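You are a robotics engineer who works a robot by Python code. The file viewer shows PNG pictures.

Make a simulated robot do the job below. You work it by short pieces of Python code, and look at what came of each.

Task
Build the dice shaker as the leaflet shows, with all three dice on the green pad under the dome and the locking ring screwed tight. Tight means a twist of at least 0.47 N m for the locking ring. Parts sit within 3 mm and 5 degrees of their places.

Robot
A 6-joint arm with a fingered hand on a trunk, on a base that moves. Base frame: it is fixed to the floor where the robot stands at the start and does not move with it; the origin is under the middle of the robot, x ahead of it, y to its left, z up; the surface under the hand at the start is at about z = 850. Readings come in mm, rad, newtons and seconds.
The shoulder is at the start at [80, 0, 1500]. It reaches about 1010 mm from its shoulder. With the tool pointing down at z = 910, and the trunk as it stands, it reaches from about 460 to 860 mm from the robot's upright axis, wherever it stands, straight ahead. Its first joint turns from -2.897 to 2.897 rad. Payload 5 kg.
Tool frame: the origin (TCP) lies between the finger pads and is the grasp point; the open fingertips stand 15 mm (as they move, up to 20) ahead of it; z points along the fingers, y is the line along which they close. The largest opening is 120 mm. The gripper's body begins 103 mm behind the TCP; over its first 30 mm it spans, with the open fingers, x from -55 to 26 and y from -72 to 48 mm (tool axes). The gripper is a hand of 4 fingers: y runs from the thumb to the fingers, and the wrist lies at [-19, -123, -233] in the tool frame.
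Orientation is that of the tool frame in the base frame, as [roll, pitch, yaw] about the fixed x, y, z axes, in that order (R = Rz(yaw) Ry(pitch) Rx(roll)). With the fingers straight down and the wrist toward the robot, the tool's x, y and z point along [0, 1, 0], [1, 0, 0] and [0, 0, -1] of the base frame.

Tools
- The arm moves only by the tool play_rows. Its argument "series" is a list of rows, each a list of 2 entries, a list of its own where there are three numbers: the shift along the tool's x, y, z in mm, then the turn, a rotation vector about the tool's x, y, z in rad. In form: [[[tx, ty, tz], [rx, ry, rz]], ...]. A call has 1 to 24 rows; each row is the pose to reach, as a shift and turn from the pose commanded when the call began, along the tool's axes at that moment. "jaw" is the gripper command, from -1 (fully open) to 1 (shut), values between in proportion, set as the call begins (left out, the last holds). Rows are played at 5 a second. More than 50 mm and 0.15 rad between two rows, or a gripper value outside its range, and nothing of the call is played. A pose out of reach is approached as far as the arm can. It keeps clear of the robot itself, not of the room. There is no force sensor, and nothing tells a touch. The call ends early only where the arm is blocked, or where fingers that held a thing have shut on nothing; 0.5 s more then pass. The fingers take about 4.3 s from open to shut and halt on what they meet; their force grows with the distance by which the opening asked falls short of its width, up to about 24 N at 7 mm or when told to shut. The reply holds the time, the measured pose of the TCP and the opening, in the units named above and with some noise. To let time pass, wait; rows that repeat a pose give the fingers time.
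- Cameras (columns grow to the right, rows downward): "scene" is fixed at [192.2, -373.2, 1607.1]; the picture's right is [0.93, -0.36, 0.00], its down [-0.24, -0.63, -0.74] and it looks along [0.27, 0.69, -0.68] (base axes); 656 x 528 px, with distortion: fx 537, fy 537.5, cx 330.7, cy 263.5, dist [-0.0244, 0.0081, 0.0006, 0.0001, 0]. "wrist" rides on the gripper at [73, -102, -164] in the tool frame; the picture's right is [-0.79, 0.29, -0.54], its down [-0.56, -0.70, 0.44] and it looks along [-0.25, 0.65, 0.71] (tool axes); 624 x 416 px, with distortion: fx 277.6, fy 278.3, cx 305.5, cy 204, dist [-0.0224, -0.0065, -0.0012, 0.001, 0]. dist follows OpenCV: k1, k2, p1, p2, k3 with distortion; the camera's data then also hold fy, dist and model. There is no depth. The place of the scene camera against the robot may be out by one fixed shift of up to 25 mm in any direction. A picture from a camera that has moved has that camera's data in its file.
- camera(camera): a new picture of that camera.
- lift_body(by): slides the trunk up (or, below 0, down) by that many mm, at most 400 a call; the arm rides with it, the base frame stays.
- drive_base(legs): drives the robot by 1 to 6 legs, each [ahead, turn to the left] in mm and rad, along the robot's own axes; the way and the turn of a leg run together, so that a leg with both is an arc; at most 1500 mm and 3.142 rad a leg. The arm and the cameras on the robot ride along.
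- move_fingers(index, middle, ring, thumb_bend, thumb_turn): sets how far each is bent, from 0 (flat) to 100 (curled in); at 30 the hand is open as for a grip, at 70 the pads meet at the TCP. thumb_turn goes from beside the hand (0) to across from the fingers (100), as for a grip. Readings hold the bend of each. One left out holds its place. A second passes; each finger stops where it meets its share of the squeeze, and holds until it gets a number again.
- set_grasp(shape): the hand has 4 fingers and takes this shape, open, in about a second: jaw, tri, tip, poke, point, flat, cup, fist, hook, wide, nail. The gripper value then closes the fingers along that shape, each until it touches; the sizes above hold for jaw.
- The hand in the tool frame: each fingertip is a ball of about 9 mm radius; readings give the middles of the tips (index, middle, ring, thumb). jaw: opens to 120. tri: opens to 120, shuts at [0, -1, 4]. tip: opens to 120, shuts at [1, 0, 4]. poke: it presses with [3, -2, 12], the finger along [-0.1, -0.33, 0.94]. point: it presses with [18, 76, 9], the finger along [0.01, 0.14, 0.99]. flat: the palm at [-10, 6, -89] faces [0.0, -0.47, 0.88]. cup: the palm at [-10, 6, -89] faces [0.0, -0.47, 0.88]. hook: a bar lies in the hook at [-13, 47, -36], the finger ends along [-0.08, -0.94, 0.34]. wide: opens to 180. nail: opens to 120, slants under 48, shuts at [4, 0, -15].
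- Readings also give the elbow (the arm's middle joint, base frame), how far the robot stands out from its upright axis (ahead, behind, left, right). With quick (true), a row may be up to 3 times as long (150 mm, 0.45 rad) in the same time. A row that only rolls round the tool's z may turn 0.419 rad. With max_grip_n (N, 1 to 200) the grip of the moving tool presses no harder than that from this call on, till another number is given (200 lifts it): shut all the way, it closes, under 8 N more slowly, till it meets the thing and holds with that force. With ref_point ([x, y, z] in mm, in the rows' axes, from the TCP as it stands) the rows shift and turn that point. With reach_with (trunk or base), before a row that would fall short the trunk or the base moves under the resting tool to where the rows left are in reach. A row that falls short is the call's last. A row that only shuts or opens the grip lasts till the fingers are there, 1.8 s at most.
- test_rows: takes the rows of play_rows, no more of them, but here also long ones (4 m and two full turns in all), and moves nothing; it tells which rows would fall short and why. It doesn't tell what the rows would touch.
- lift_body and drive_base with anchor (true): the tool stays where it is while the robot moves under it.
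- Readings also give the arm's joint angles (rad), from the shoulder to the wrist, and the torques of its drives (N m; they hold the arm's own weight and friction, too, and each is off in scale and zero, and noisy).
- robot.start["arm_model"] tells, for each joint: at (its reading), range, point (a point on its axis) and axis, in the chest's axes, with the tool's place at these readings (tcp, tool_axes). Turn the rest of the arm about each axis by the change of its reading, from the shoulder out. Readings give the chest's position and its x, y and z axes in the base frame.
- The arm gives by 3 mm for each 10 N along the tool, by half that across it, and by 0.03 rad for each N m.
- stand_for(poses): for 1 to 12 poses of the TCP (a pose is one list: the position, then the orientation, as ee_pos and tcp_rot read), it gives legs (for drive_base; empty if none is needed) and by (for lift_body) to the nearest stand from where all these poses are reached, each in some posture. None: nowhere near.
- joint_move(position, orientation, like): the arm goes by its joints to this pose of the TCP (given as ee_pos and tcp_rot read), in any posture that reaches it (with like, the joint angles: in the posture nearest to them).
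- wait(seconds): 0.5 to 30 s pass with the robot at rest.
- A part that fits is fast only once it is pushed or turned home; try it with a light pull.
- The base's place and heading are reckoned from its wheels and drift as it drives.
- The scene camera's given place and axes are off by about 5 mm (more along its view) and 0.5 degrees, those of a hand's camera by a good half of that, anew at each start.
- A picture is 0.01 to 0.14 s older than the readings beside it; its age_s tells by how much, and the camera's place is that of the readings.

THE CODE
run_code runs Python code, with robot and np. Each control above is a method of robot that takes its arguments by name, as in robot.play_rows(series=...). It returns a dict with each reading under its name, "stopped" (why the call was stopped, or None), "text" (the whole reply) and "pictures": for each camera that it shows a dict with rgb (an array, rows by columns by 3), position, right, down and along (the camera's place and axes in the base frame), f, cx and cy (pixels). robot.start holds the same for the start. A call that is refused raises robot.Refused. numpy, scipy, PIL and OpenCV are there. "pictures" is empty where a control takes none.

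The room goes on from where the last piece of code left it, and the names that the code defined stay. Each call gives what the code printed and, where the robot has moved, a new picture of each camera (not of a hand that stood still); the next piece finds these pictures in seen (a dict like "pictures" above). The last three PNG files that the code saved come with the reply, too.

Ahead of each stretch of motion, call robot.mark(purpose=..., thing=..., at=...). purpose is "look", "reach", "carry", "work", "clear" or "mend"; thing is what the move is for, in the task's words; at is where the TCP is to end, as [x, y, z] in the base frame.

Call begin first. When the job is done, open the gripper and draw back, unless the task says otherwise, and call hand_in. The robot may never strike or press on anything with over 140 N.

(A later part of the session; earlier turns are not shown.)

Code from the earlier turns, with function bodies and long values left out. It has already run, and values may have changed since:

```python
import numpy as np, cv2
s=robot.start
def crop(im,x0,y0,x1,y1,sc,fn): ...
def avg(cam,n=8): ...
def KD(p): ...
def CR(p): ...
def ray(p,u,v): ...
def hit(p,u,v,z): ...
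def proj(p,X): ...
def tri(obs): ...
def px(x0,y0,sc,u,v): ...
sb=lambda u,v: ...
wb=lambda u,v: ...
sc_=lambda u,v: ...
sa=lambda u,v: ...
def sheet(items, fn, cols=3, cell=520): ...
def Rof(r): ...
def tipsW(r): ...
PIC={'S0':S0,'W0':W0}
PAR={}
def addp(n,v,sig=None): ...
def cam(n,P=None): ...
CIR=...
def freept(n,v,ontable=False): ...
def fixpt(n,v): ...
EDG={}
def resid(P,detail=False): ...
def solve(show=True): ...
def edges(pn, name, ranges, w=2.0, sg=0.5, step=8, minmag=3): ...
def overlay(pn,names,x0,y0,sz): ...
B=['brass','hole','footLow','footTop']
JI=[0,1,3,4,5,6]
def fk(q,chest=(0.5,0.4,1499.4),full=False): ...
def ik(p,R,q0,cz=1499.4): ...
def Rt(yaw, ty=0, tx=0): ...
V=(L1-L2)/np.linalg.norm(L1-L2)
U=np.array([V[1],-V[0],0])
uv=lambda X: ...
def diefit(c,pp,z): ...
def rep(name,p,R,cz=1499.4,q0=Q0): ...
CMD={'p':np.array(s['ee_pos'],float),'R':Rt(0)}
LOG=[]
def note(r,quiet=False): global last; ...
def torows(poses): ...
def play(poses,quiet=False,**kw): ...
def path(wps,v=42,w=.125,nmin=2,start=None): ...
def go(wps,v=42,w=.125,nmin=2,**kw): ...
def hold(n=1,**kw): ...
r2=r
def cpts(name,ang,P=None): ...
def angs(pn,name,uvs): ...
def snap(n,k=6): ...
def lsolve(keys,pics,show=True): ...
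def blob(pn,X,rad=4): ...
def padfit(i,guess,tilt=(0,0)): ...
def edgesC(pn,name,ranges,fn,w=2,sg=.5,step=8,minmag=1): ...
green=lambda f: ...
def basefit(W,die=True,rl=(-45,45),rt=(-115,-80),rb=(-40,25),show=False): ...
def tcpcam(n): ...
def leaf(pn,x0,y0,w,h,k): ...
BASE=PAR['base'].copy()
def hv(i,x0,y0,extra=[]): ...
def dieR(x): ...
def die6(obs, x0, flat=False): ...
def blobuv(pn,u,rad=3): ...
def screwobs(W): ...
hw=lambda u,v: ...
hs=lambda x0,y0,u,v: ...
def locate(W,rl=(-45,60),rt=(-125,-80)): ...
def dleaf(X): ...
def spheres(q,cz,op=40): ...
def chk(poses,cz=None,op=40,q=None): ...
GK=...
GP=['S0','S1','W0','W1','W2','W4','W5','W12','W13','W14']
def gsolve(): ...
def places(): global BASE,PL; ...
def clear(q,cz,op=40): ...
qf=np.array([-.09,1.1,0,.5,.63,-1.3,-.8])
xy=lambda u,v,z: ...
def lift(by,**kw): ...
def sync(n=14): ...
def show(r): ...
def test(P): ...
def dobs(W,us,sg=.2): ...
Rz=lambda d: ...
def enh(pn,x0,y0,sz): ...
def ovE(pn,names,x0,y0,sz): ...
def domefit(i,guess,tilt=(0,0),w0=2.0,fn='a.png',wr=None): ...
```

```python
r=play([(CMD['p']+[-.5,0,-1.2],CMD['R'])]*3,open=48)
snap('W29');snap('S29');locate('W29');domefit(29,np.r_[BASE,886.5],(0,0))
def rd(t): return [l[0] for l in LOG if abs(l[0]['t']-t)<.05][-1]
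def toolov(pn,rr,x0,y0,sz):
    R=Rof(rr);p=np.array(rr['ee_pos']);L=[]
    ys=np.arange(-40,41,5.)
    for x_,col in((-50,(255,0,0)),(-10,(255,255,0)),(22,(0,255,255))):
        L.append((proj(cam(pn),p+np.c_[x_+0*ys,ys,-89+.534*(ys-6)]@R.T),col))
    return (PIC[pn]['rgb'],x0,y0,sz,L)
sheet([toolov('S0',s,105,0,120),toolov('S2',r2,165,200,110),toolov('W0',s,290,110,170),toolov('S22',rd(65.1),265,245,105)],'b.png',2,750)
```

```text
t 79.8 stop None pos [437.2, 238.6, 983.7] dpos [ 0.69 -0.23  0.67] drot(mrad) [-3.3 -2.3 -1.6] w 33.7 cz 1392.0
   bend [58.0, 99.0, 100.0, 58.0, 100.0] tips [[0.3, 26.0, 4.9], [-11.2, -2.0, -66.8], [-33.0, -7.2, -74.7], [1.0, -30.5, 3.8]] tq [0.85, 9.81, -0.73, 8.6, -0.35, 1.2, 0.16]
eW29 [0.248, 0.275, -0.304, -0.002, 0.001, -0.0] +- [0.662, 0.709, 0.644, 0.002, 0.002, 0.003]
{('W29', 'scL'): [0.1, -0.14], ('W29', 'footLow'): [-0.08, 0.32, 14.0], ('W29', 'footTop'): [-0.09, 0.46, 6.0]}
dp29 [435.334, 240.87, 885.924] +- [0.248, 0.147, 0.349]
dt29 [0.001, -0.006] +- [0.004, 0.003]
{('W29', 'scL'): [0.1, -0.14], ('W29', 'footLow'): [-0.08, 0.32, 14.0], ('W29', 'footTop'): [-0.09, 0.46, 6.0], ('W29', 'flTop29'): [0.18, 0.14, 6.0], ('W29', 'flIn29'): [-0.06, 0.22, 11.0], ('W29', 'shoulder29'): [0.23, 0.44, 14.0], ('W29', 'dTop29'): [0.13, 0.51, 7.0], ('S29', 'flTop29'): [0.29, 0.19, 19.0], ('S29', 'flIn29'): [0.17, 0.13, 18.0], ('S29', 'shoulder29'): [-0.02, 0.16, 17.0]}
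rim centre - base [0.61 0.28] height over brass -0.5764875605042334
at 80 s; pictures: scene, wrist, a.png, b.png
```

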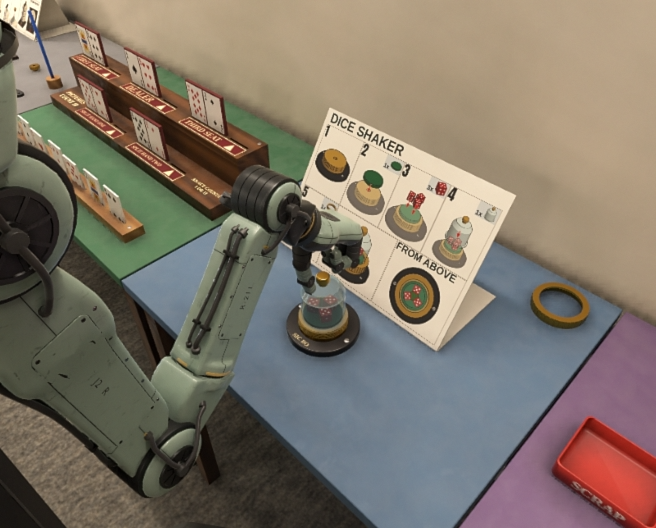

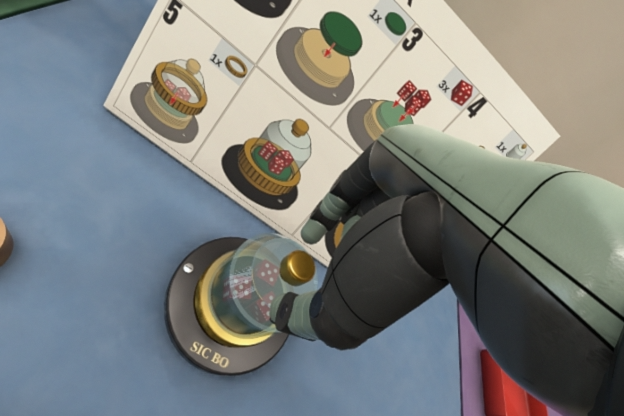

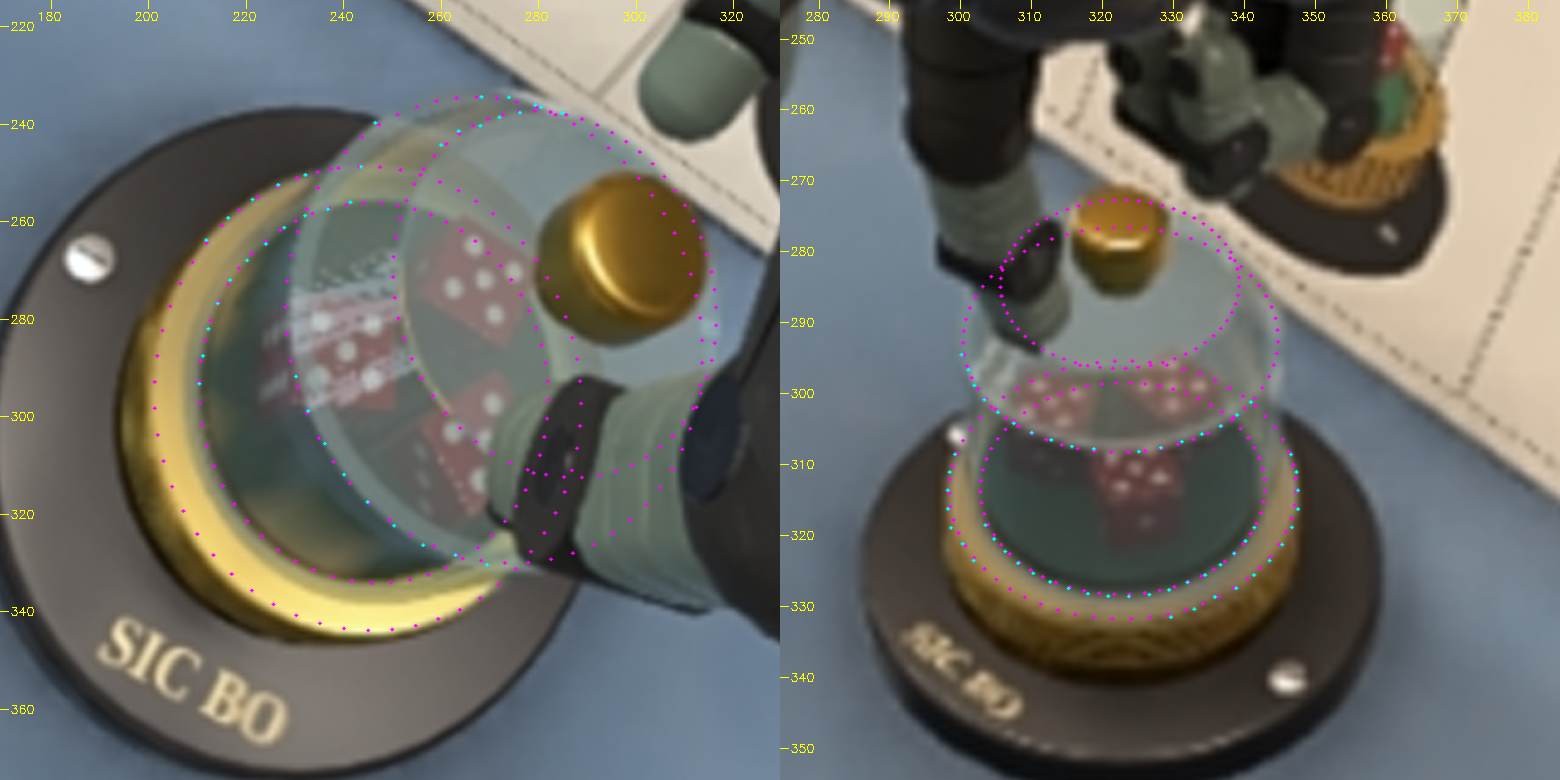

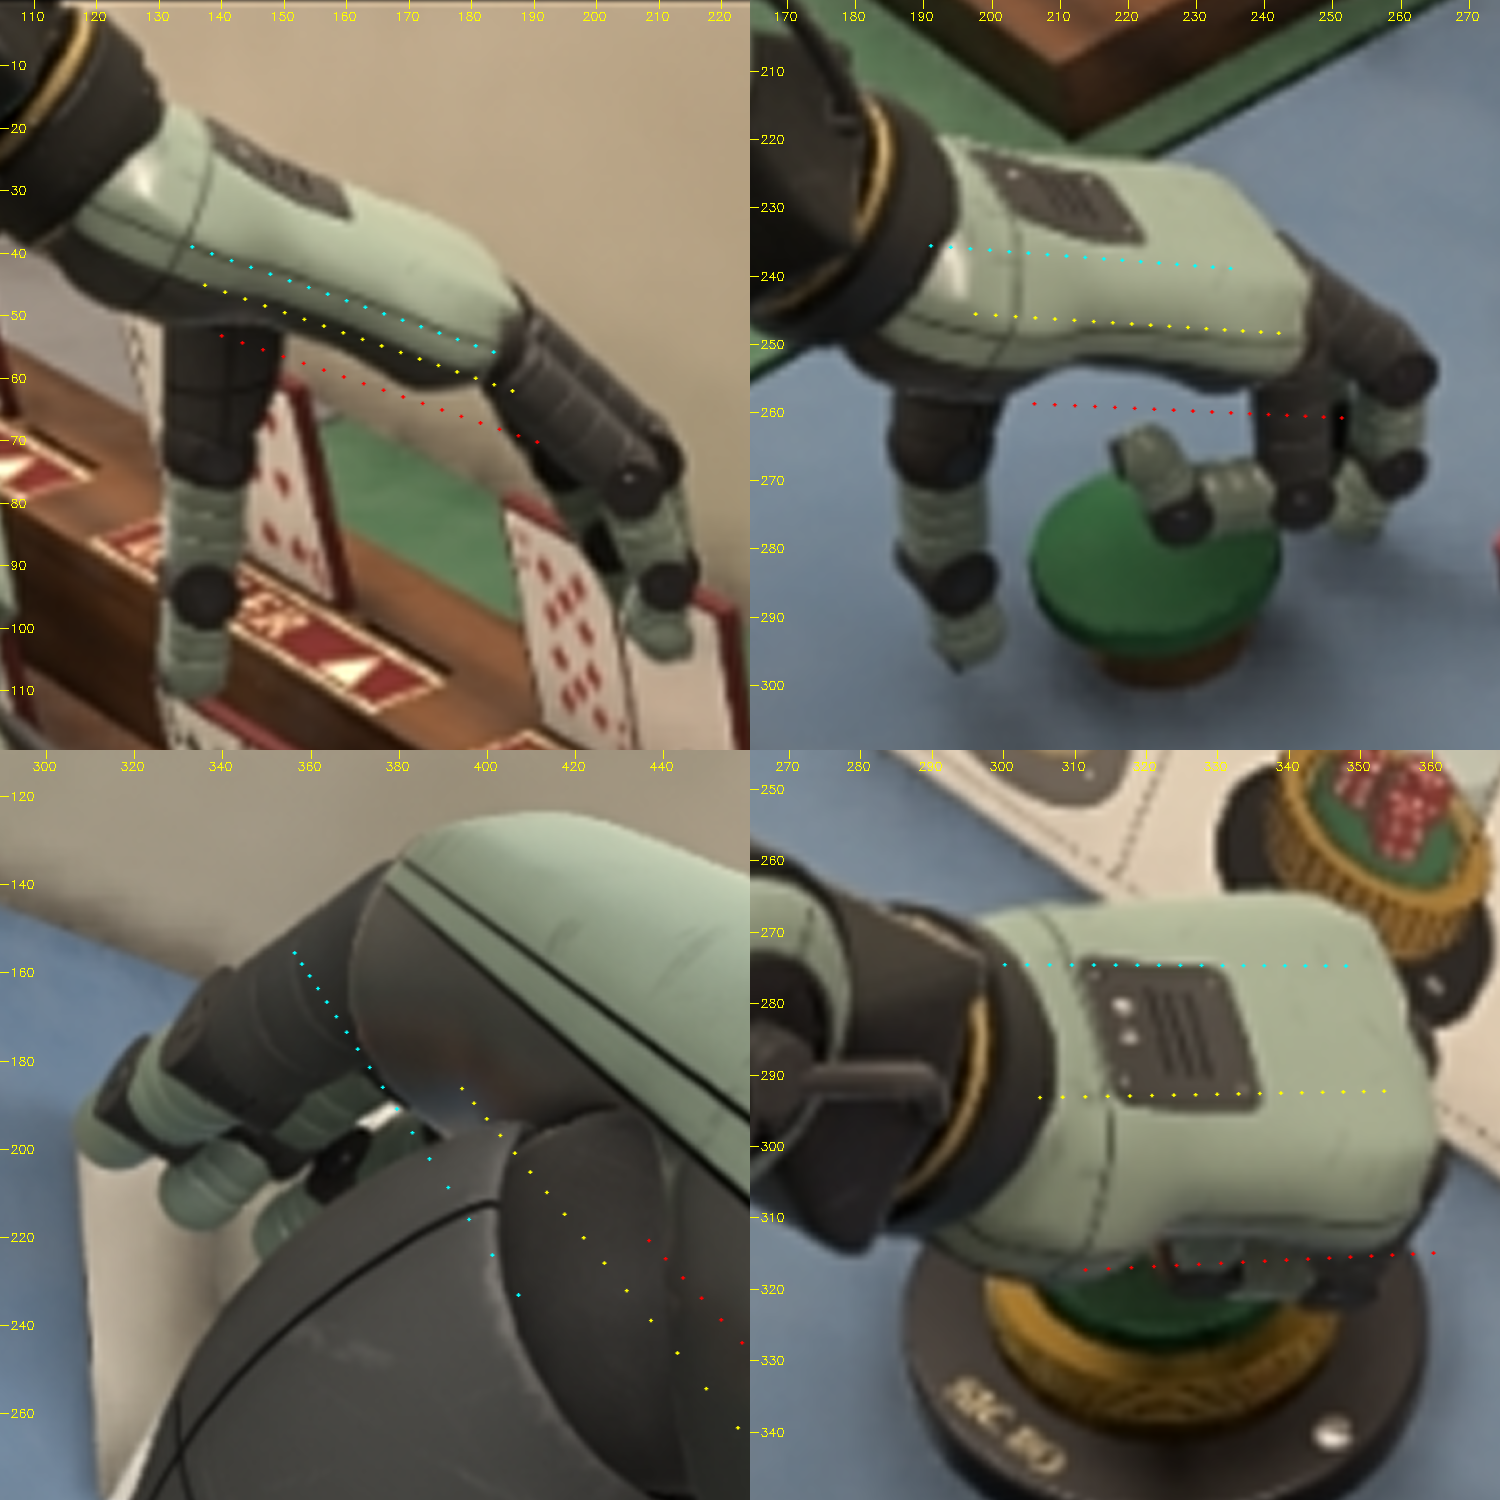

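```python
GP+=['W18','W19','W24'];GK=[k for k in GK if k not in('dome','rDf')]+['dome','rDf','tDf','rDi','rDs','hDs','rDt','hDt']
gsolve();places()
RG=PAR['ring'].copy()
for yaw in(8,12,16,20):
    q,e=ik(np.r_[RG,867.3]+Rt(yaw)@[0,2,0],Rt(yaw,5),qf,1392);print(yaw,e.round(1),q[JI],clear(q,1392,120))
Rr=Rt(12,5);tg=np.r_[RG,902]+Rt(12)@[1,1.5,0]
p0=CMD['p'].copy()
P=path([(p0+[0,0,24],None),(xy(530,-50,1020),Rt(24,1)),(xy(680,-225,975),Rt(17,4)),(tg+[-18,-6,16],Rr),(tg,Rr)],v=42);q=chk(P,op=120);test(P+[(tg-[0,0,35],Rr)])
```

```text
{'S': [17.1534, -10.3441, 4.2368, -0.0041, 0.0026, -0.0006], 'W': [0.4054, -1.2858, 5.4064, -0.0009, -0.0021, -0.0013], 'zt': [850.2], 'base': [434.7, 240.5], 'hB': [36.2], 'rB': [44.5], 'hF': [12.5], 'rF': [67.6], 'rH': [6.3], 'pad': [288.8, 394.5], 'hP': [34.9], 'rP': [35.4], 'tP': [8.4], 'ring': [874.2, 123.2], 'hR': [18.7], 'rRo': [51.9], 'rRi': [40.0], 'scL': [410.5, 294.7, 863.7], 'wsc': [454.8, 710.2, 976.1], 'wc': [310.3, 629.4], 'lIn': [439.2, 492.2, 861.6], 'lTR': [741.0, 174.8, 1114.7], 'd1c': [395.7, 373.0, 868.9], 'd2c': [639.2, -24.1], 'd3c': [824.8, 212.2], 'dome': [455.8, 12.7], 'rDf': [44.2], 'tDf': [1.8], 'rDi': [36.2], 'rDs': [38.5], 'hDs': [55.7], 'rDt': [28.8], 'hDt': [74.4], 'eW24': [-1.0496, 0.4399, 1.2719, 0.0004, 0.0007, 0.0002]}
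8 0.0 [-0.1   0.94  0.49  0.13 -0.79 -0.07] {'upper': 254, 'fore': 49, 'wrist': 38, 'neck': 64, 'palm': 120, 'cam': 34, 'fing': 133, 'wall': -15, 'tab': 198}
12 0.0 [-0.09  0.97  0.42  0.21 -0.77 -0.2 ] {'upper': 256, 'fore': 57, 'wrist': 47, 'neck': 73, 'palm': 121, 'cam': 31, 'fing': 135, 'wall': -16, 'tab': 200}
16 0.0 [-0.08  1.04  0.29  0.29 -0.72 -0.34] {'upper': 259, 'fore': 64, 'wrist': 57, 'neck': 82, 'palm': 123, 'cam': 29, 'fing': 138, 'wall': -16, 'tab': 203}
20 2.8 [-0.07  1.07  0.21  0.37 -0.69 -0.47] {'upper': 262, 'fore': 71, 'wrist': 65, 'neck': 88, 'palm': 122, 'cam': 27, 'fing': 138, 'wall': -14, 'tab': 205}
rows 15 ikerr 0.0 {'upper': 256, 'fore': 63, 'wrist': 49, 'neck': 73, 'palm': 57, 'cam': -5, 'fing': 8, 'wall': -16, 'tab': 103} qmin [-0.58  0.07  0.63 -0.08 -1.88 -0.21] qmax [ 0.    0.92  2.42  0.24 -0.92  0.08]
every row is in reach
at 80 s; pictures: scene, wrist
```

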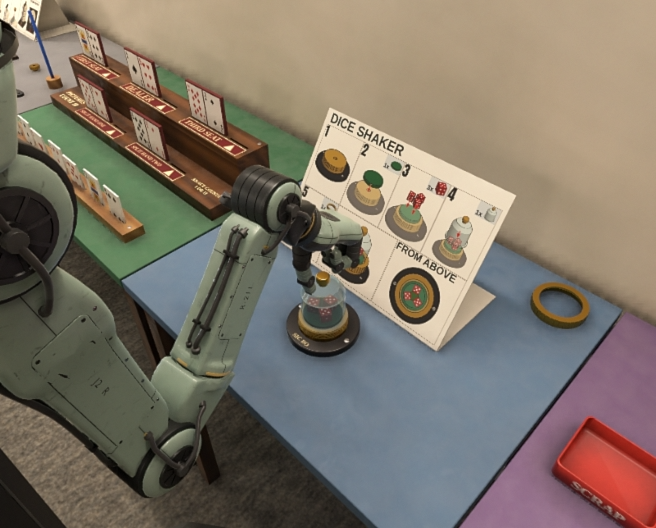

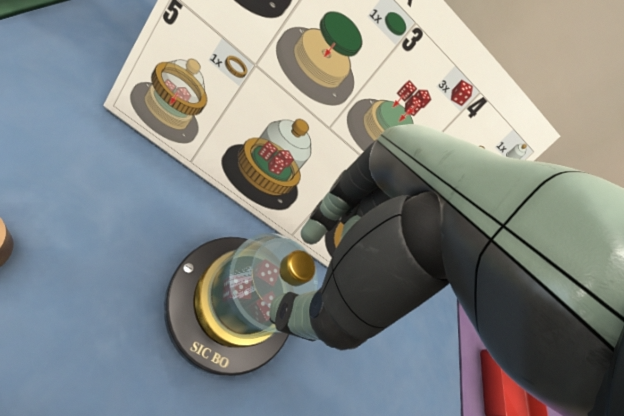

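```python
print('wall foot u',hit(cam('W18'),356,338,0)@U)
tg=np.r_[RG,900]+Rt(12)@[1,1.5,0]-10*V
P=path([(p0+[0,0,24],None),(xy(510,-60,1015),Rt(24,1)),(xy(600,-235,980),Rt(20,3)),(xy(770,-285,930),Rt(14,5)),(tg,Rr)],v=42);q=chk(P,op=120);test(P)
dense=path([(p0+[0,0,24],None),(xy(510,-60,1015),Rt(24,1)),(xy(600,-235,980),Rt(20,3)),(xy(770,-285,930),Rt(14,5)),(tg,Rr)],v=12)
q=np.array(last['joint angles']);mc=1e9
for p,R in dense:
    q,e=ik(p,R,q,1392);mc=min(mc,min(v for k,v in clear(q,1392,120).items() if k!='wall'))
print(mc);assert mc>=18
robot.mark(purpose='reach',thing='locking ring',at=[*RG.round(1).tolist(),867])
r=play(P,jaw=-1)
r=note(robot.set_grasp(shape='jaw'))
snap('W30');snap('S30');RN=['ringTop','ringIn','ringLow']
sheet([overlay('W30',RN,190,190,180),overlay('S30',RN,500,225,120)],'a.png',2,780)
```

```text
wall foot u 1469.6923319495595
rows 17 ikerr 0.0 {'upper': 257, 'fore': 70, 'wrist': 59, 'neck': 83, 'palm': 96, 'cam': 21, 'fing': 52, 'wall': -16, 'tab': 107} qmin [-0.58  0.07  0.58 -0.08 -1.88 -0.31] qmax [ 0.1   0.94  2.43  0.3  -0.9   0.08]
every row is in reach
20
t 83.8 stop None pos [878.0, 115.4, 899.4] dpos [-1.44  0.02 -0.6 ] drot(mrad) [4.9 4.7 0.1] w 110.4 cz 1392.0
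   bend [32.0, 93.0, 95.0, 34.0, 97.0] tips [[-0.2, 64.8, 4.5], [-10.8, -3.7, -54.8], [-33.1, -8.0, -64.6], [-0.2, -69.5, 1.7]] tq [0.07, 30.58, -0.39, 10.52, 0.03, 0.88, 0.12]
t 85.0 stop None pos [878.6, 115.5, 900.0] dpos [-0.84  0.12  0.  ] drot(mrad) [4.7 0.6 2.7] w 110.3 cz 1392.0
   bend [32.0, 34.0, 37.0, 34.0, 98.0] tips [[7.7, 65.2, 5.5], [-12.8, 61.8, 5.8], [-35.7, 59.0, 2.6], [-0.2, -69.5, 1.7]] tq [0.32, 30.06, -1.28, 11.15, 0.2, 1.0, 0.15]
at 89 s; pictures: scene, wrist, a.png
```

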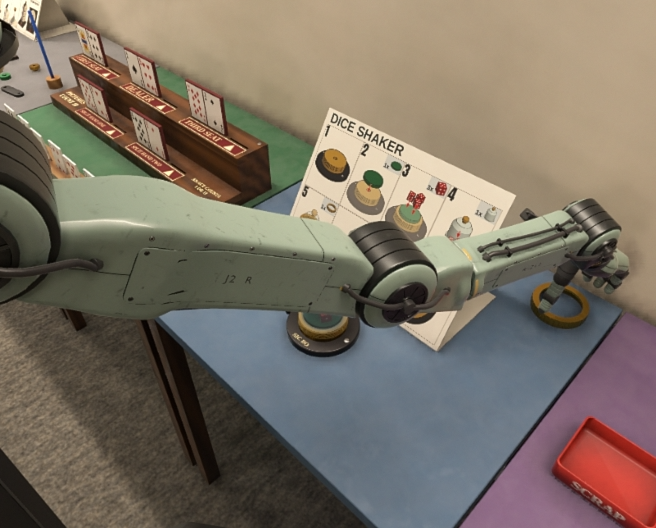

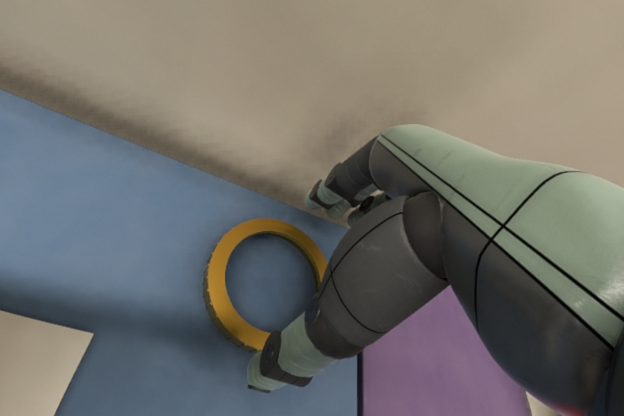

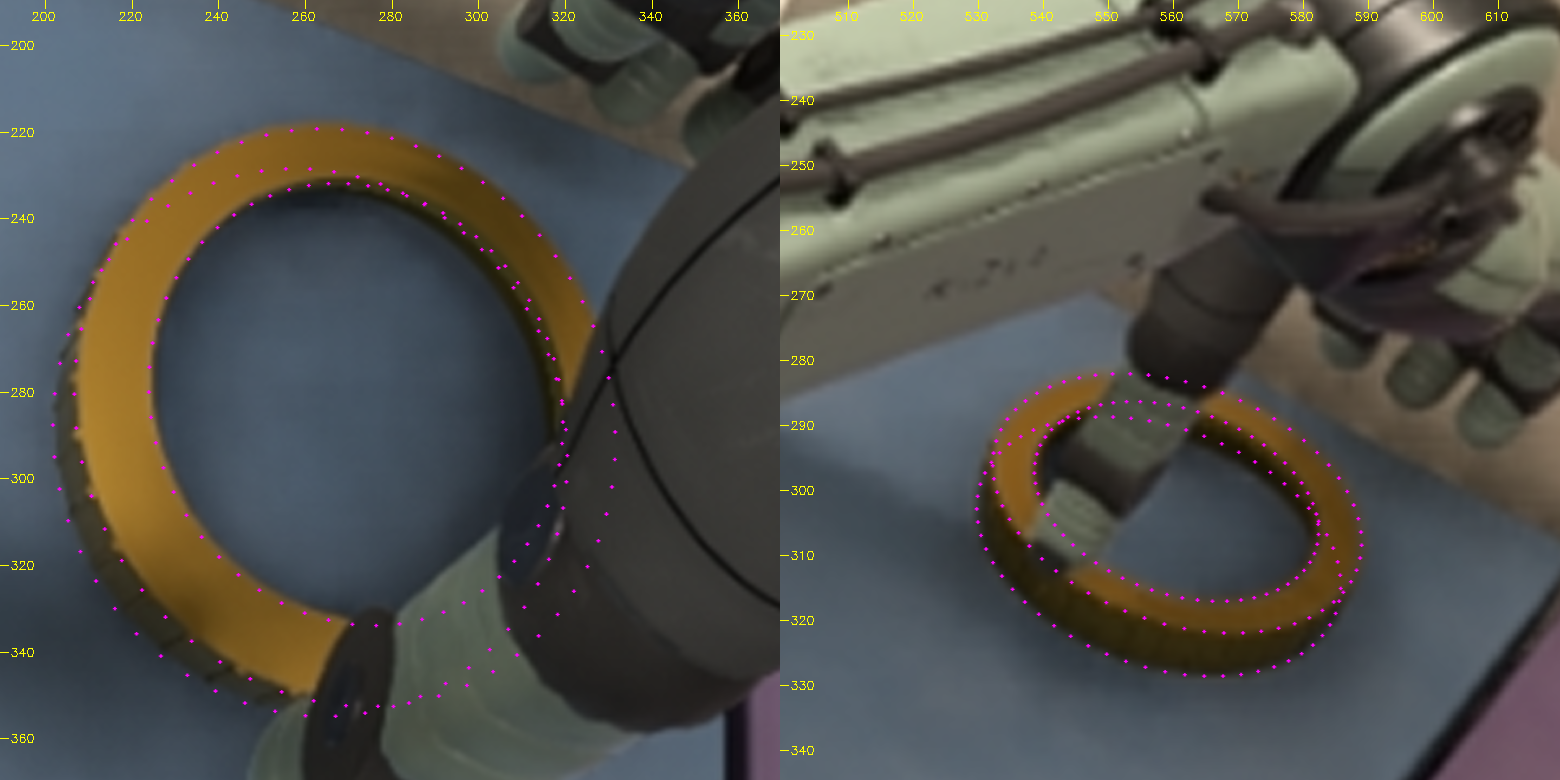

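```python
def wallmask(pn):
    f=PIC[pn]['flt'];m=(f[...,0]>f[...,1]+4)&(f[...,1]>f[...,2]+8)&(f[...,0]-f[...,2]<60)&(f[...,0]>130)
    n,l=cv2.connectedComponents(cv2.erode(m.astype(np.uint8),np.ones((15,15))));return (l==l[12,400]).astype(np.float32)
def wallimg(pn,u0,ref):
    yy,xx=np.mgrid[0:416:3,0:624:3];c=cam(ref);K,D=KD(c)
    x=cv2.undistortPoints(np.c_[xx.ravel(),yy.ravel()].astype(float)[:,None],K,D)[:,0];d=np.c_[x,np.ones(len(x))]@CR(c).T
    t=(u0-c['position']@U)/(d@U);X=c['position']+d*t[:,None];c2=cam(pn);u=proj(c2,X).reshape(*xx.shape,2).astype(np.float32)
    dn=(X-c2['position']);ok=((dn@c2['along'])/np.linalg.norm(dn,axis=1)>.55)&(t>0)&(X[:,2]>920)
    return cv2.remap(np.log(PIC[pn]['flt'].mean(2)+1).astype(np.float32),u[...,0],u[...,1],1),(cv2.remap(wallmask(pn),u[...,0],u[...,1],1)>.99)&ok.reshape(xx.shape)
for a,b in(('W30','W19'),('W19','W20'),('W30','W18'),('W18','S0')):
    out=[]
    for u0 in(930,940,950,960,970,980,990,1000,1020,1050,1100,1200,1470):
        A1,m1=wallimg(a,u0,a);A2,m2=wallimg(b,u0,a);m=(m1&m2).astype(np.float32)
        bl=lambda I,s_:cv2.GaussianBlur(I*m,(0,0),s_)/(cv2.GaussianBlur(m,(0,0),s_)+1e-6)
        mm=cv2.erode(m,np.ones((9,9)))>0
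        out.append((u0,round(float(np.corrcoef((bl(A1,.8)-bl(A1,4))[mm],(bl(A2,.8)-bl(A2,4))[mm])[0,1]),2) if mm.sum()>50 else None))
    print(a,b,out)
sheet([(PIC['W0']['rgb'],295,130,110),(PIC['W30']['rgb'],295,130,110),(robot.camera(camera='wrist')['pictures']['wrist']['rgb'],295,130,110)],'a.png')
crop(PIC['S30']['rgb'],510,190,656,340,7,'b.png')
```

```text
W30 W19 [(930, 0.33), (940, 0.39), (950, 0.43), (960, 0.48), (970, 0.53), (980, 0.55), (990, 0.6), (1000, 0.58), (1020, 0.55), (1050, 0.54), (1100, 0.5), (1200, 0.46), (1470, None)]
W19 W20 [(930, 0.66), (940, 0.71), (950, 0.71), (960, 0.72), (970, 0.7), (980, 0.67), (990, 0.61), (1000, 0.56), (1020, 0.44), (1050, 0.26), (1100, 0.16), (1200, 0.2), (1470, 0.39)]
W30 W18 [(930, None), (940, 0.11), (950, 0.22), (960, 0.45), (970, -0.05), (980, -0.06), (990, -0.06), (1000, None), (1020, None), (1050, None), (1100, None), (1200, None), (1470, None)]
W18 S0 [(930, 0.29), (940, 0.39), (950, 0.47), (960, 0.52), (970, 0.55), (980, 0.51), (990, 0.33), (1000, 0.08), (1020, -0.05), (1050, -0.01), (1100, 0.04), (1200, -0.06), (1470, -0.21)]
at 91 s; pictures: a.png, b.png
```

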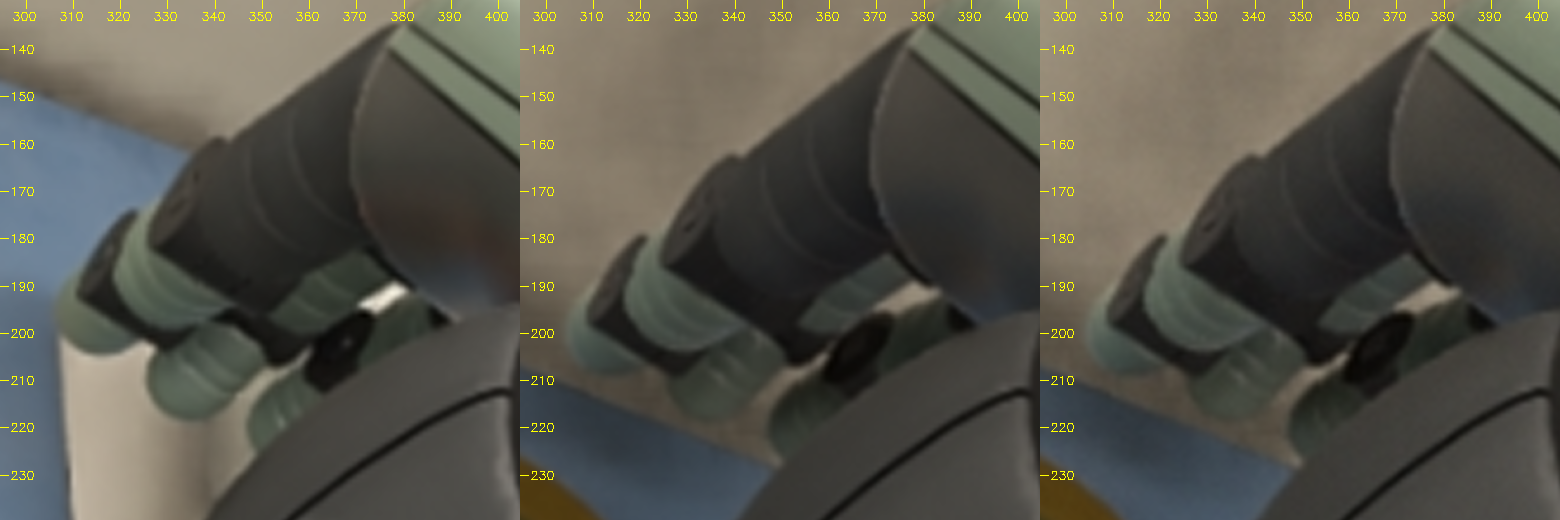

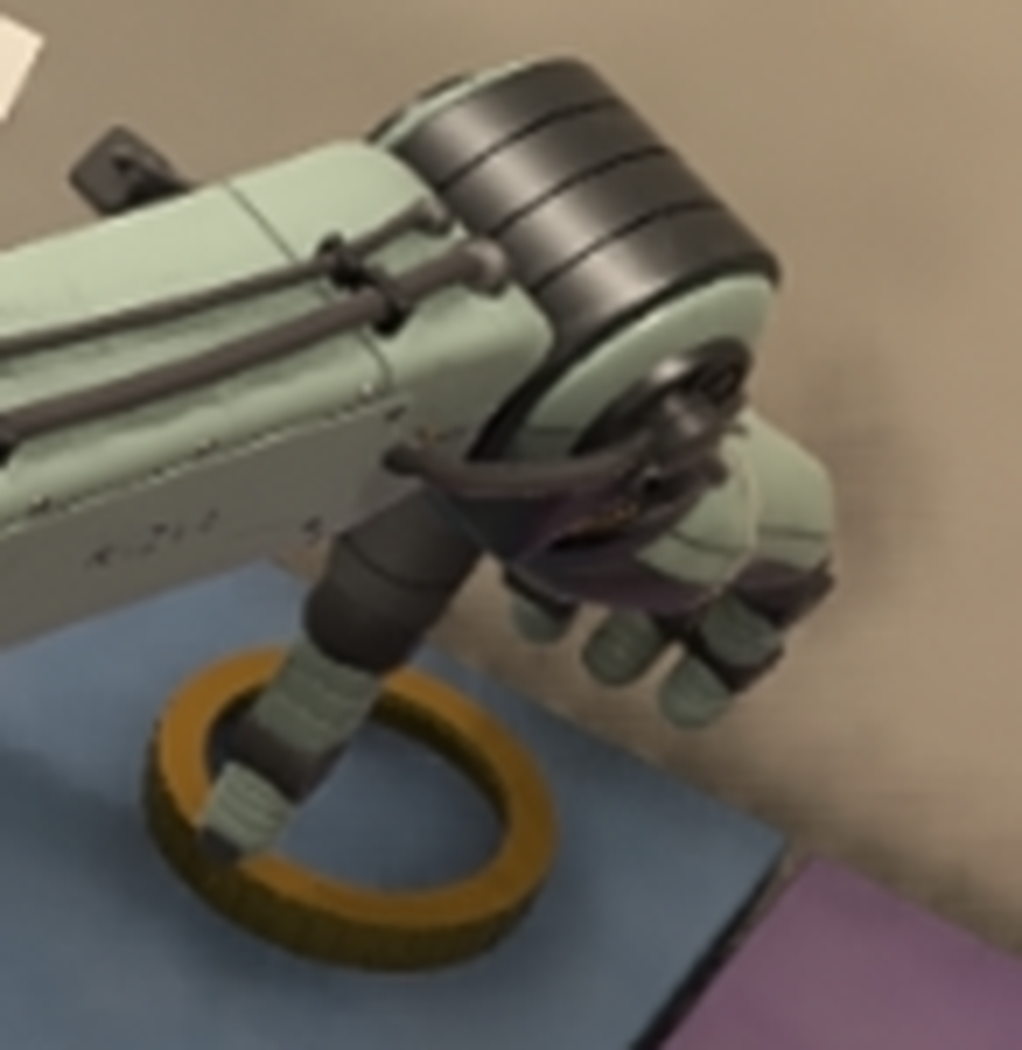

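```python
W='W30';addp('rg30',RG);CIR['rT30']=lambda P:(P['rg30'],P['zt']+P['hR'],P['rRo']);CIR['rI30']=lambda P:(P['rg30'],P['zt']+P['hR'],P['rRi'])
edges(W,'rT30',[(-170,-70)],2.5);edges(W,'rI30',[(-175,30)],2.5);lsolve(['rg30'],[W])
cur=(np.array(last['ee_pos'])+tcpcam(W))/2;want=np.r_[PAR['rg30'],867.6]+Rt(12)@[1.5,2.2,0];d=want-cur;print(cur,want,d)
assert np.linalg.norm(d[:2])<16
r=go([(CMD['p']+d*[.9,.9,.35],None),(CMD['p']+d*[1,1,.6],None),(CMD['p']+d,None)],v=11)
print(tipsW(r),np.linalg.norm(tipsW(r)[:,:2]-PAR['rg30'],axis=1))
r=hold(1,jaw=1,max_grip_n=15)
print(tipsW(r),np.linalg.norm(tipsW(r)[:,:2]-PAR['rg30'],axis=1))
snap('W31',2);snap('S31',2)
sheet([overlay('W31',RN,205,180,180),overlay('S31',RN,500,235,120)],'a.png',2,780)
```

```text
rg30 [875.178, 123.591] +- [0.11, 0.107]
{('W30', 'rT30'): [0.19, 0.18, 13.0], ('W30', 'rI30'): [-0.59, 1.0, 26.0]}
[879.2  116.3  900.66] [877.02 125.52 867.6 ] [ -2.18   9.22 -33.06]
t 94.4 stop None pos [877.0, 123.6, 868.3] dpos [-0.26 -0.99  1.36] drot(mrad) [4.7 0.6 1.7] w 112.7 cz 1392.0
   bend [32.0, 30.0, 30.0, 34.0, 98.0] tips [[6.9, 63.2, 4.5], [-14.2, 68.8, 3.8], [-37.2, 70.2, 1.0], [-0.2, -69.5, 1.7]] tq [0.39, 30.48, -1.26, 10.03, 0.17, 1.06, -0.02]
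[[937.27 143.97 864.48]
 [947.16 124.54 863.24]
 [953.39 102.18 863.92]
 [809.05 108.99 866.56]] [65.35 71.99 81.09 67.72]
t 96.1 stop None pos [877.2, 123.8, 868.6] dpos [-0.06 -0.79  1.66] drot(mrad) [4.7 0.6 1.7] w 100.7 cz 1392.0
   bend [38.0, 38.0, 40.0, 35.0, 98.0] tips [[7.9, 56.5, 4.9], [-15.5, 57.6, 5.0], [-36.0, 54.0, 0.5], [0.0, -59.1, 3.7]] tq [0.17, 30.74, -0.61, 10.3, 0.17, 1.04, 0.07]
[[930.7  143.77 864.47]
 [936.66 121.23 862.22]
 [937.51 100.11 864.82]
 [819.34 111.75 864.89]] [59.08 61.53 66.6  57.08]
at 96 s; pictures: scene, wrist, a.png
```

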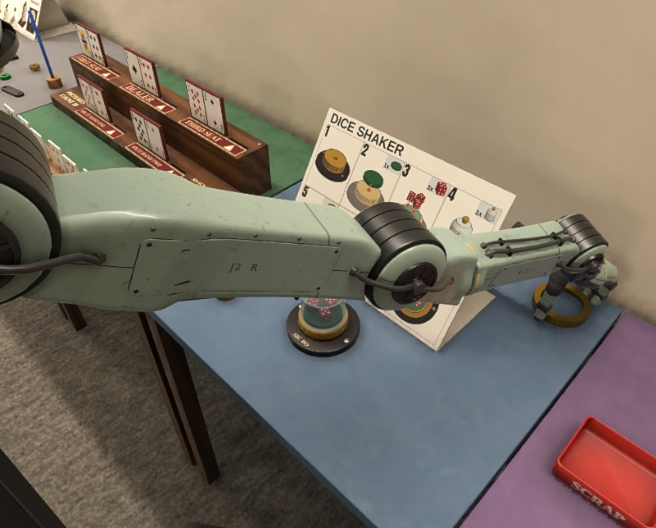

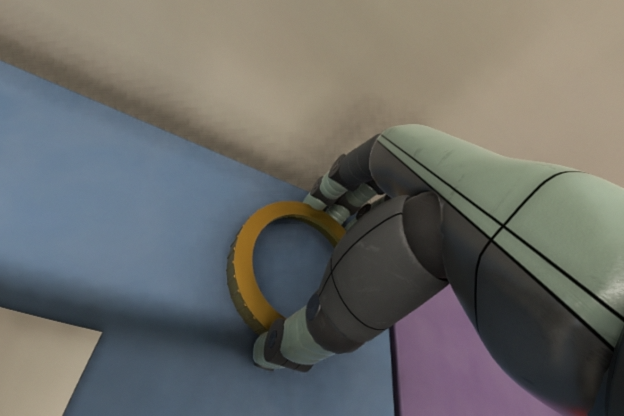

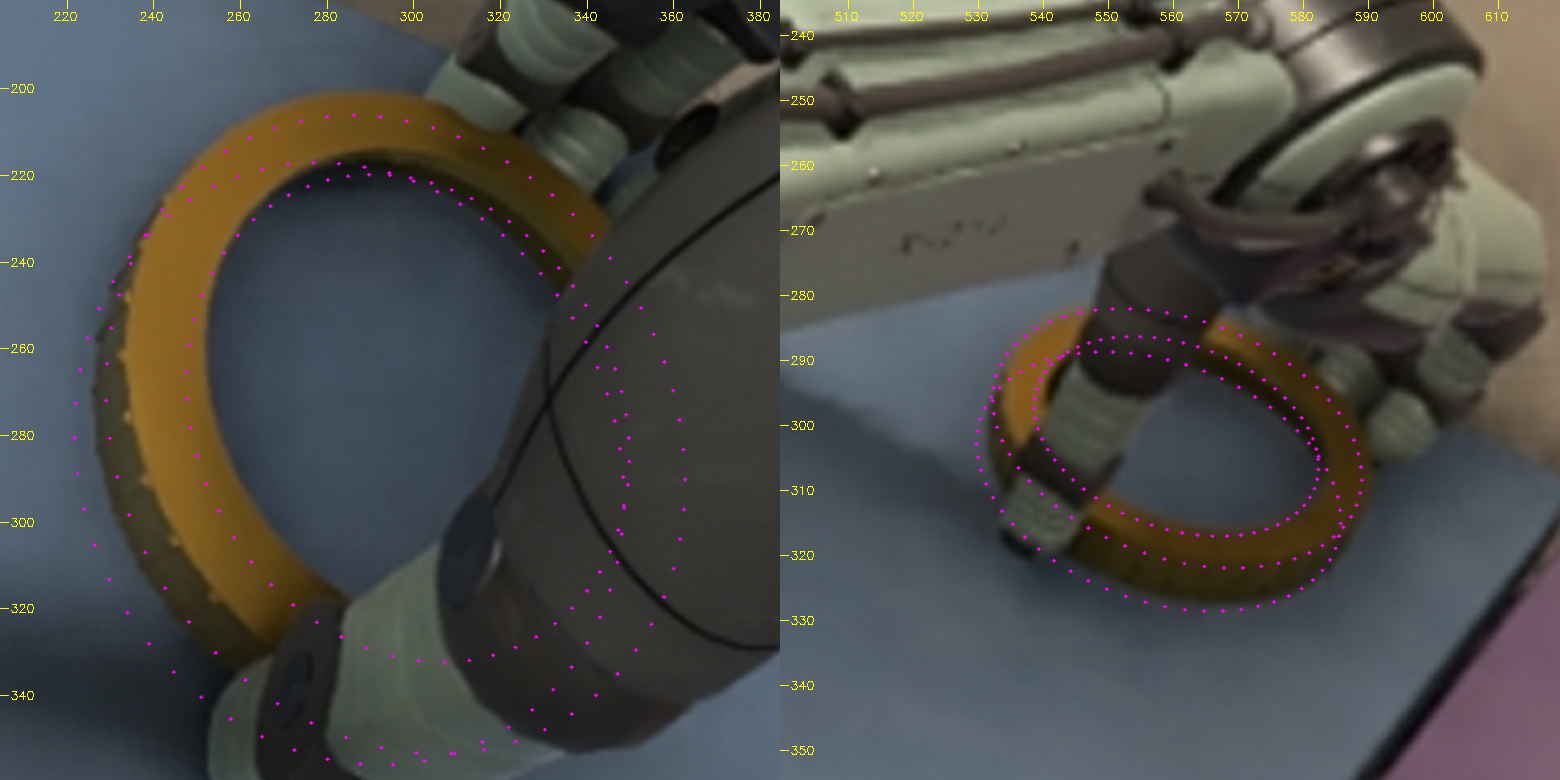

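```python
robot.mark(purpose='carry',thing='locking ring',at=[*BASE.round(1).tolist(),903])
p0=CMD['p'].copy()
wp=[(p0+[0,0,16]-6*V,None),(xy(815,-275,915),Rt(13,5)),(xy(750,-287,945),Rt(15,5)),(xy(590,-235,1000),Rt(24,5)),(xy(505,-70,1016),Rt(40,5)),(np.r_[BASE,1013],Rt(52,5)),(np.r_[BASE,975],Rt(72,5))]
P=path(wp,v=36);q=chk(P,op=104);test(P)
r=play(P)
snap('W32',3);snap('S32',3)
sheet([overlay('W32',B,160,185,200),overlay('S32',B,265,235,130)],'a.png',2,780)
```

```text
rows 23 ikerr 0.0 {'upper': 257, 'fore': 63, 'wrist': 53, 'neck': 79, 'palm': 104, 'cam': 24, 'fing': 67, 'wall': -10, 'tab': 108} qmin [-0.37  0.14  0.46  0.2  -1.94 -0.59] qmax [ 0.14  0.97  2.36  0.6  -0.81 -0.19]
every row is in reach
t 101.2 stop None pos [435.0, 239.7, 974.6] dpos [ 0.27 -0.83 -0.4 ] drot(mrad) [-1.6  0.2 -0.3] w 99.2 cz 1392.0
   bend [38.0, 38.0, 40.0, 36.0, 98.0] tips [[7.9, 56.5, 4.9], [-14.8, 57.6, 5.4], [-36.0, 54.0, 0.5], [0.0, -59.1, 3.7]] tq [0.74, 12.59, -1.67, 9.25, 0.96, 1.08, 0.01]
at 101 s; pictures: scene, wrist, a.png
```

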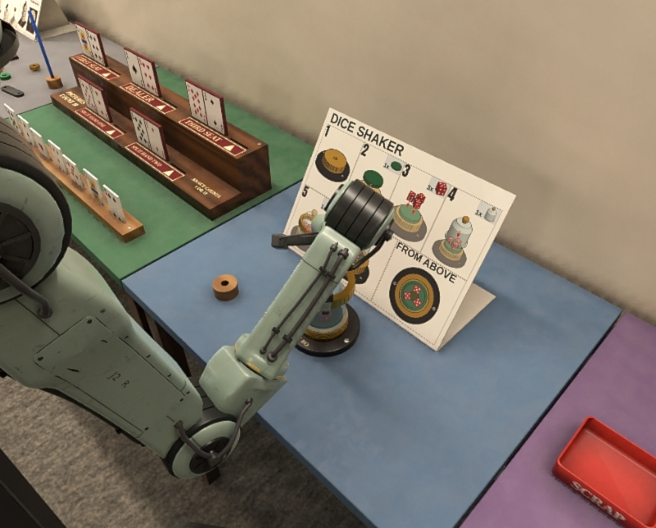

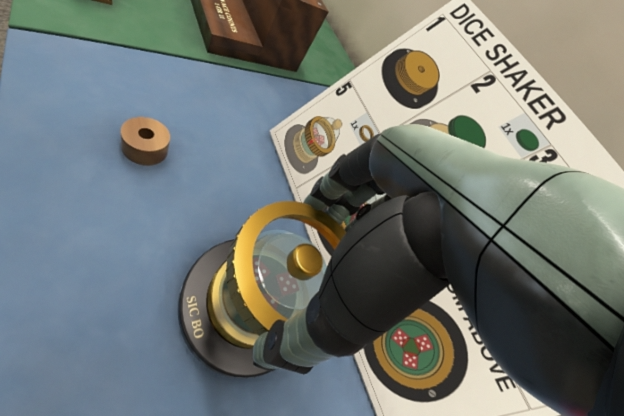

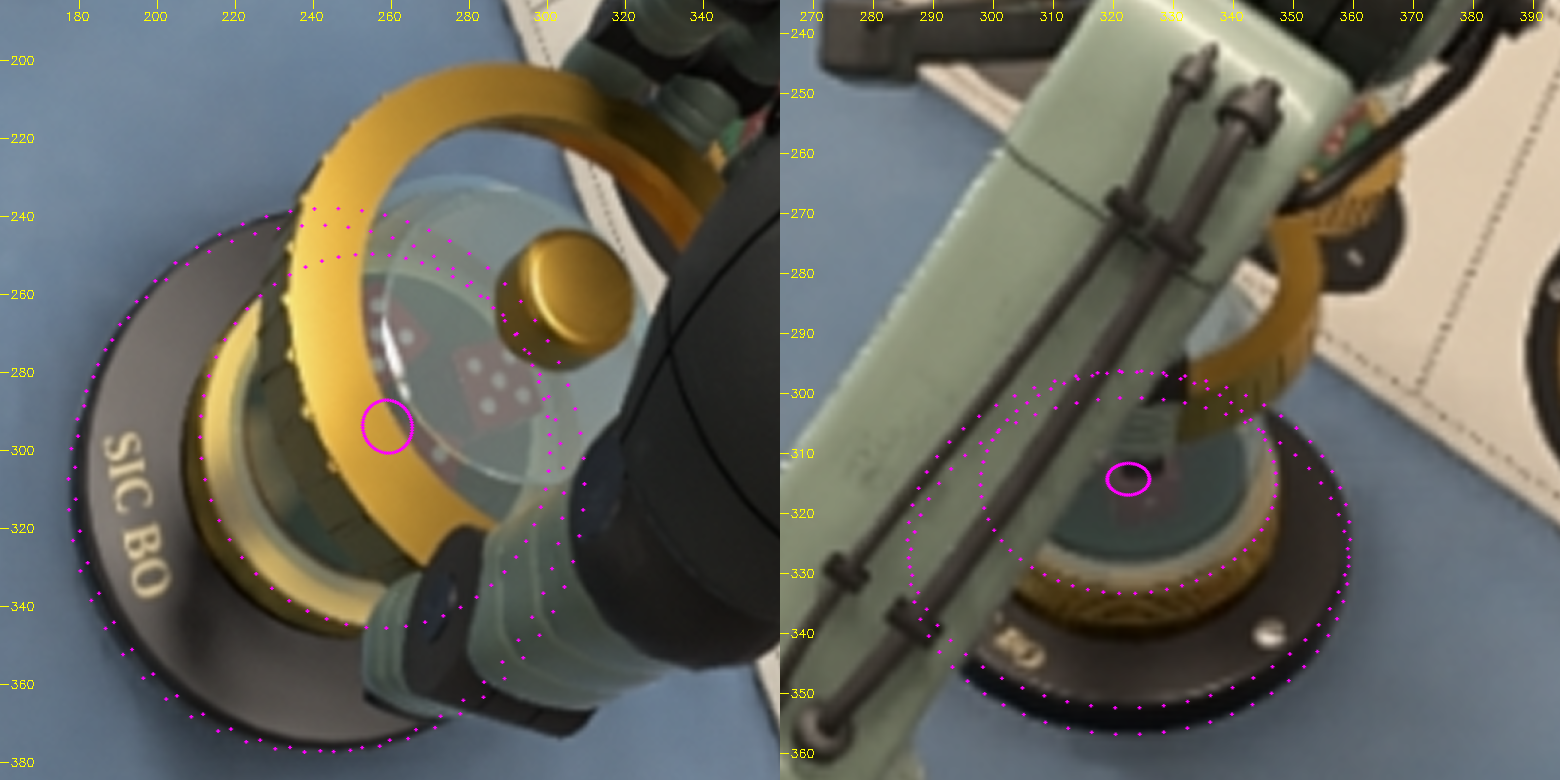

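```python
gold=lambda f:200*np.clip((f[...,0]-f[...,2])/(f.sum(2)+30),-.05,.35)
def ringdef(i,guess,tilt=(0,0),st=.1):
    hp,ht='rp%d'%i,'rt%d'%i;addp(hp,guess);addp(ht,tilt,st)
    CIR['rT%d'%i]=lambda P:(P[hp][:2],P[hp][2],P['rRo'],P[ht]);CIR['rI%d'%i]=lambda P:(P[hp][:2],P[hp][2],P['rRi'],P[ht])
    CIR['rL%d'%i]=lambda P:(P[hp][:2]+P[ht]*P['hR'],P[hp][2]-P['hR'],P['rRo'],P[ht]);return hp,ht,['rT%d'%i,'rI%d'%i,'rL%d'%i]
def ringfit(i,guess,tilt=(0,0),w0=3,sr=None,st=.1,fn='a.png',wT=[(-135,-70)],wI=[(-105,15)],wT2=[(-55,15)],wL=[(-35,10)],box=(160,185,200),sbox=(265,235,130)):
    W,S='W%d'%i,'S%d'%i;hp,ht,N=ringdef(i,guess,tilt,st)
    for it in range(3):
        w=w0 if it==0 else 1.3
        edges(W,N[0],wT+wT2,w,step=5);edges(W,N[1],wI,w,step=5)
        if it and wL: edges(W,N[2],wL,w,sg=.8)
        if it and sr:
            for n,rg in zip(N,sr):
                if rg: edges(S,n,rg,1.3,step=6)
        lsolve([hp,ht],[W,S],it==2)
    print('ring top centre - base',PAR[hp][:2]-BASE,'top z',PAR[hp][2].round(2),'tilt deg',np.degrees(PAR[ht]))
    if fn: sheet([overlay(W,N,*box),overlay(S,N,*sbox)],fn,2,780)
def loc2(W,rl=(-55,55)):
    for w in(3,1.3): edges(W,'footLow',[rl],w,step=5);lsolve(['e'+W],[W],False)
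    print(W,PAR['e'+W])
# same fit on the ring while it lay on the table, as a check of its bias
EDG.pop(('W30','rT30'));EDG.pop(('W30','rI30'))
ringfit(30,np.r_[RG,868.9],fn=None)
loc2('W32')
ringfit(32,np.r_[BASE+[2,0],975],sr=[[(25,110)],[(30,120)],[(20,45)]])
```

```text
rp30 [874.273, 123.463, 871.18] +- [0.655, 0.13, 1.859]
rt30 [-0.011, -0.008] +- [0.01, 0.02]
{('W30', 'rT30'): [0.06, 0.3, 28.0], ('W30', 'rI30'): [-0.03, 0.11, 25.0], ('W30', 'rL30'): [-0.02, 0.33, 6.0]}
ring top centre - base [ 439.55 -117.07] top z 871.18 tilt deg [-0.61 -0.46]
W32 [ 0.08  0.27 -0.63 -0.   -0.   -0.  ]
rp32 [437.114, 238.366, 976.989] +- [0.161, 0.326, 0.546]
rt32 [-0.012, -0.008] +- [0.009, 0.005]
{('W32', 'footLow'): [-0.08, 0.66, 21.0], ('W32', 'rT32'): [0.06, 0.38, 29.0], ('W32', 'rI32'): [0.0, 0.16, 24.0], ('W32', 'rL32'): [-0.1, 0.19, 6.0], ('S32', 'rT32'): [0.2, 0.41, 11.0], ('S32', 'rI32'): [-0.08, 0.33, 13.0], ('S32', 'rL32'): [-0.02, 0.11, 5.0]}
ring top centre - base [ 2.39 -2.17] top z 976.99 tilt deg [-0.71 -0.46]
at 101 s; pictures: a.png
```

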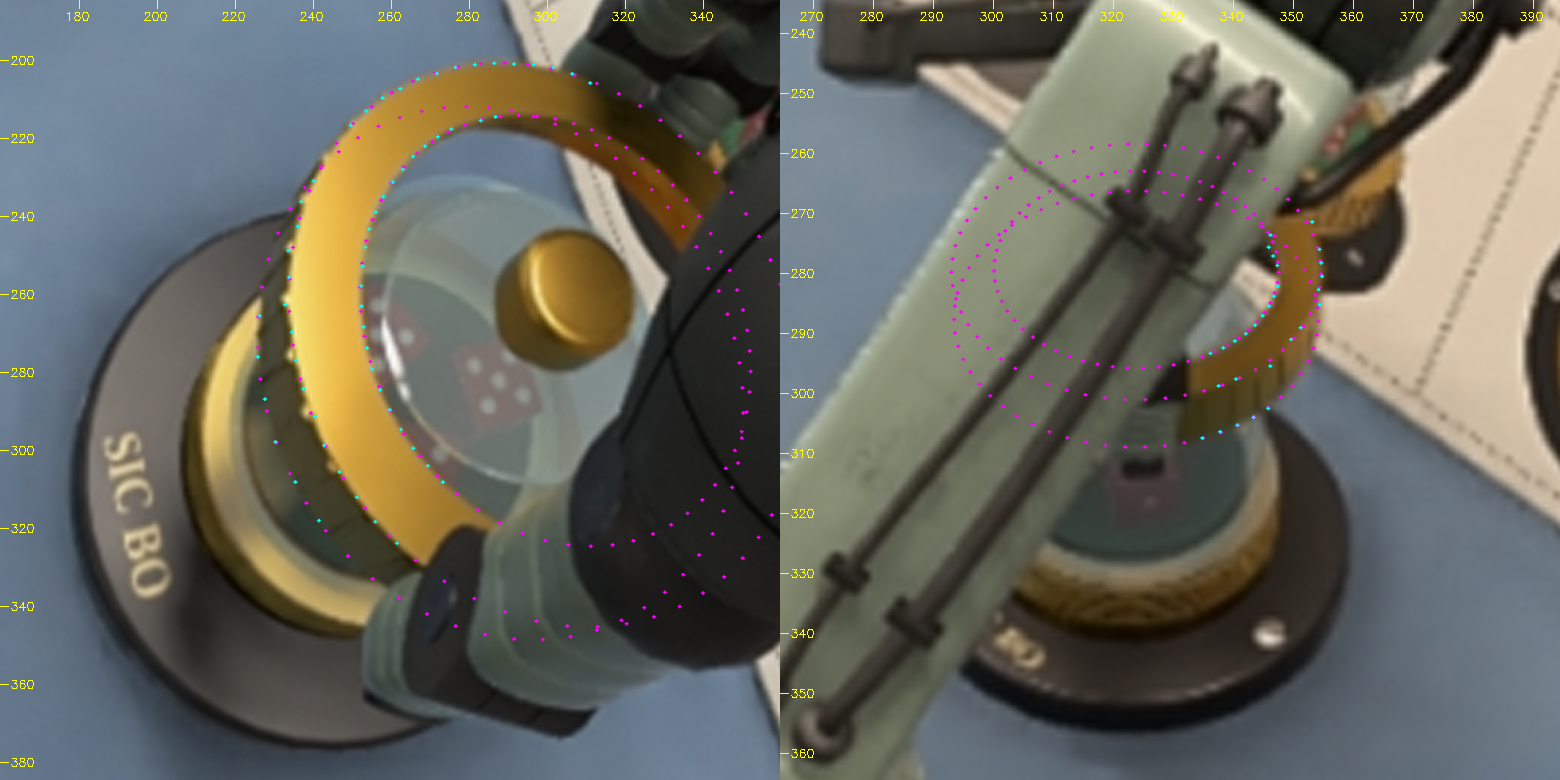

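```python
p0=CMD['p'].copy()
r=go([(p0+[-2.1,2.0,-14],None),(p0+[-2.1,2.0,-65],None)],v=8)
snap('W33',3);snap('S33',3);loc2('W33',(-50,50))
ringfit(33,np.r_[BASE,912],PAR['rt32'],sr=[[(45,110)],[(60,120)],[(35,60)]],box=(170,180,200),sbox=(275,255,110))
```

```text
t 103.7 stop None pos [432.0, 242.5, 909.5] dpos [-0.63 -0.03 -0.5 ] drot(mrad) [-1.3  1.2 -2.3] w 99.1 cz 1392.0
   bend [38.0, 38.0, 40.0, 36.0, 98.0] tips [[7.9, 56.5, 4.9], [-14.8, 57.6, 5.4], [-36.0, 54.0, 0.5], [0.0, -59.1, 3.7]] tq [0.62, 12.3, -0.08, 9.62, 0.97, 0.99, -0.01]
W33 [ 0.37  0.07 -0.46 -0.    0.   -0.  ]
rp33 [434.272, 242.657, 910.76] +- [0.24, 0.464, 0.88]
rt33 [-0.038, -0.003] +- [0.01, 0.008]
{('W33', 'footLow'): [-0.1, 0.4, 18.0], ('W33', 'rT33'): [0.02, 0.26, 24.0], ('W33', 'rI33'): [0.03, 0.19, 23.0], ('W33', 'rL33'): [0.36, 0.68, 6.0], ('S33', 'rT33'): [0.13, 0.35, 11.0], ('S33', 'rI33'): [-0.04, 0.46, 9.0], ('S33', 'rL33'): [0.53, 0.41, 3.0]}
ring top centre - base [-0.45  2.12] top z 910.76 tilt deg [-2.2  -0.18]
at 104 s; pictures: scene, wrist, a.png
```

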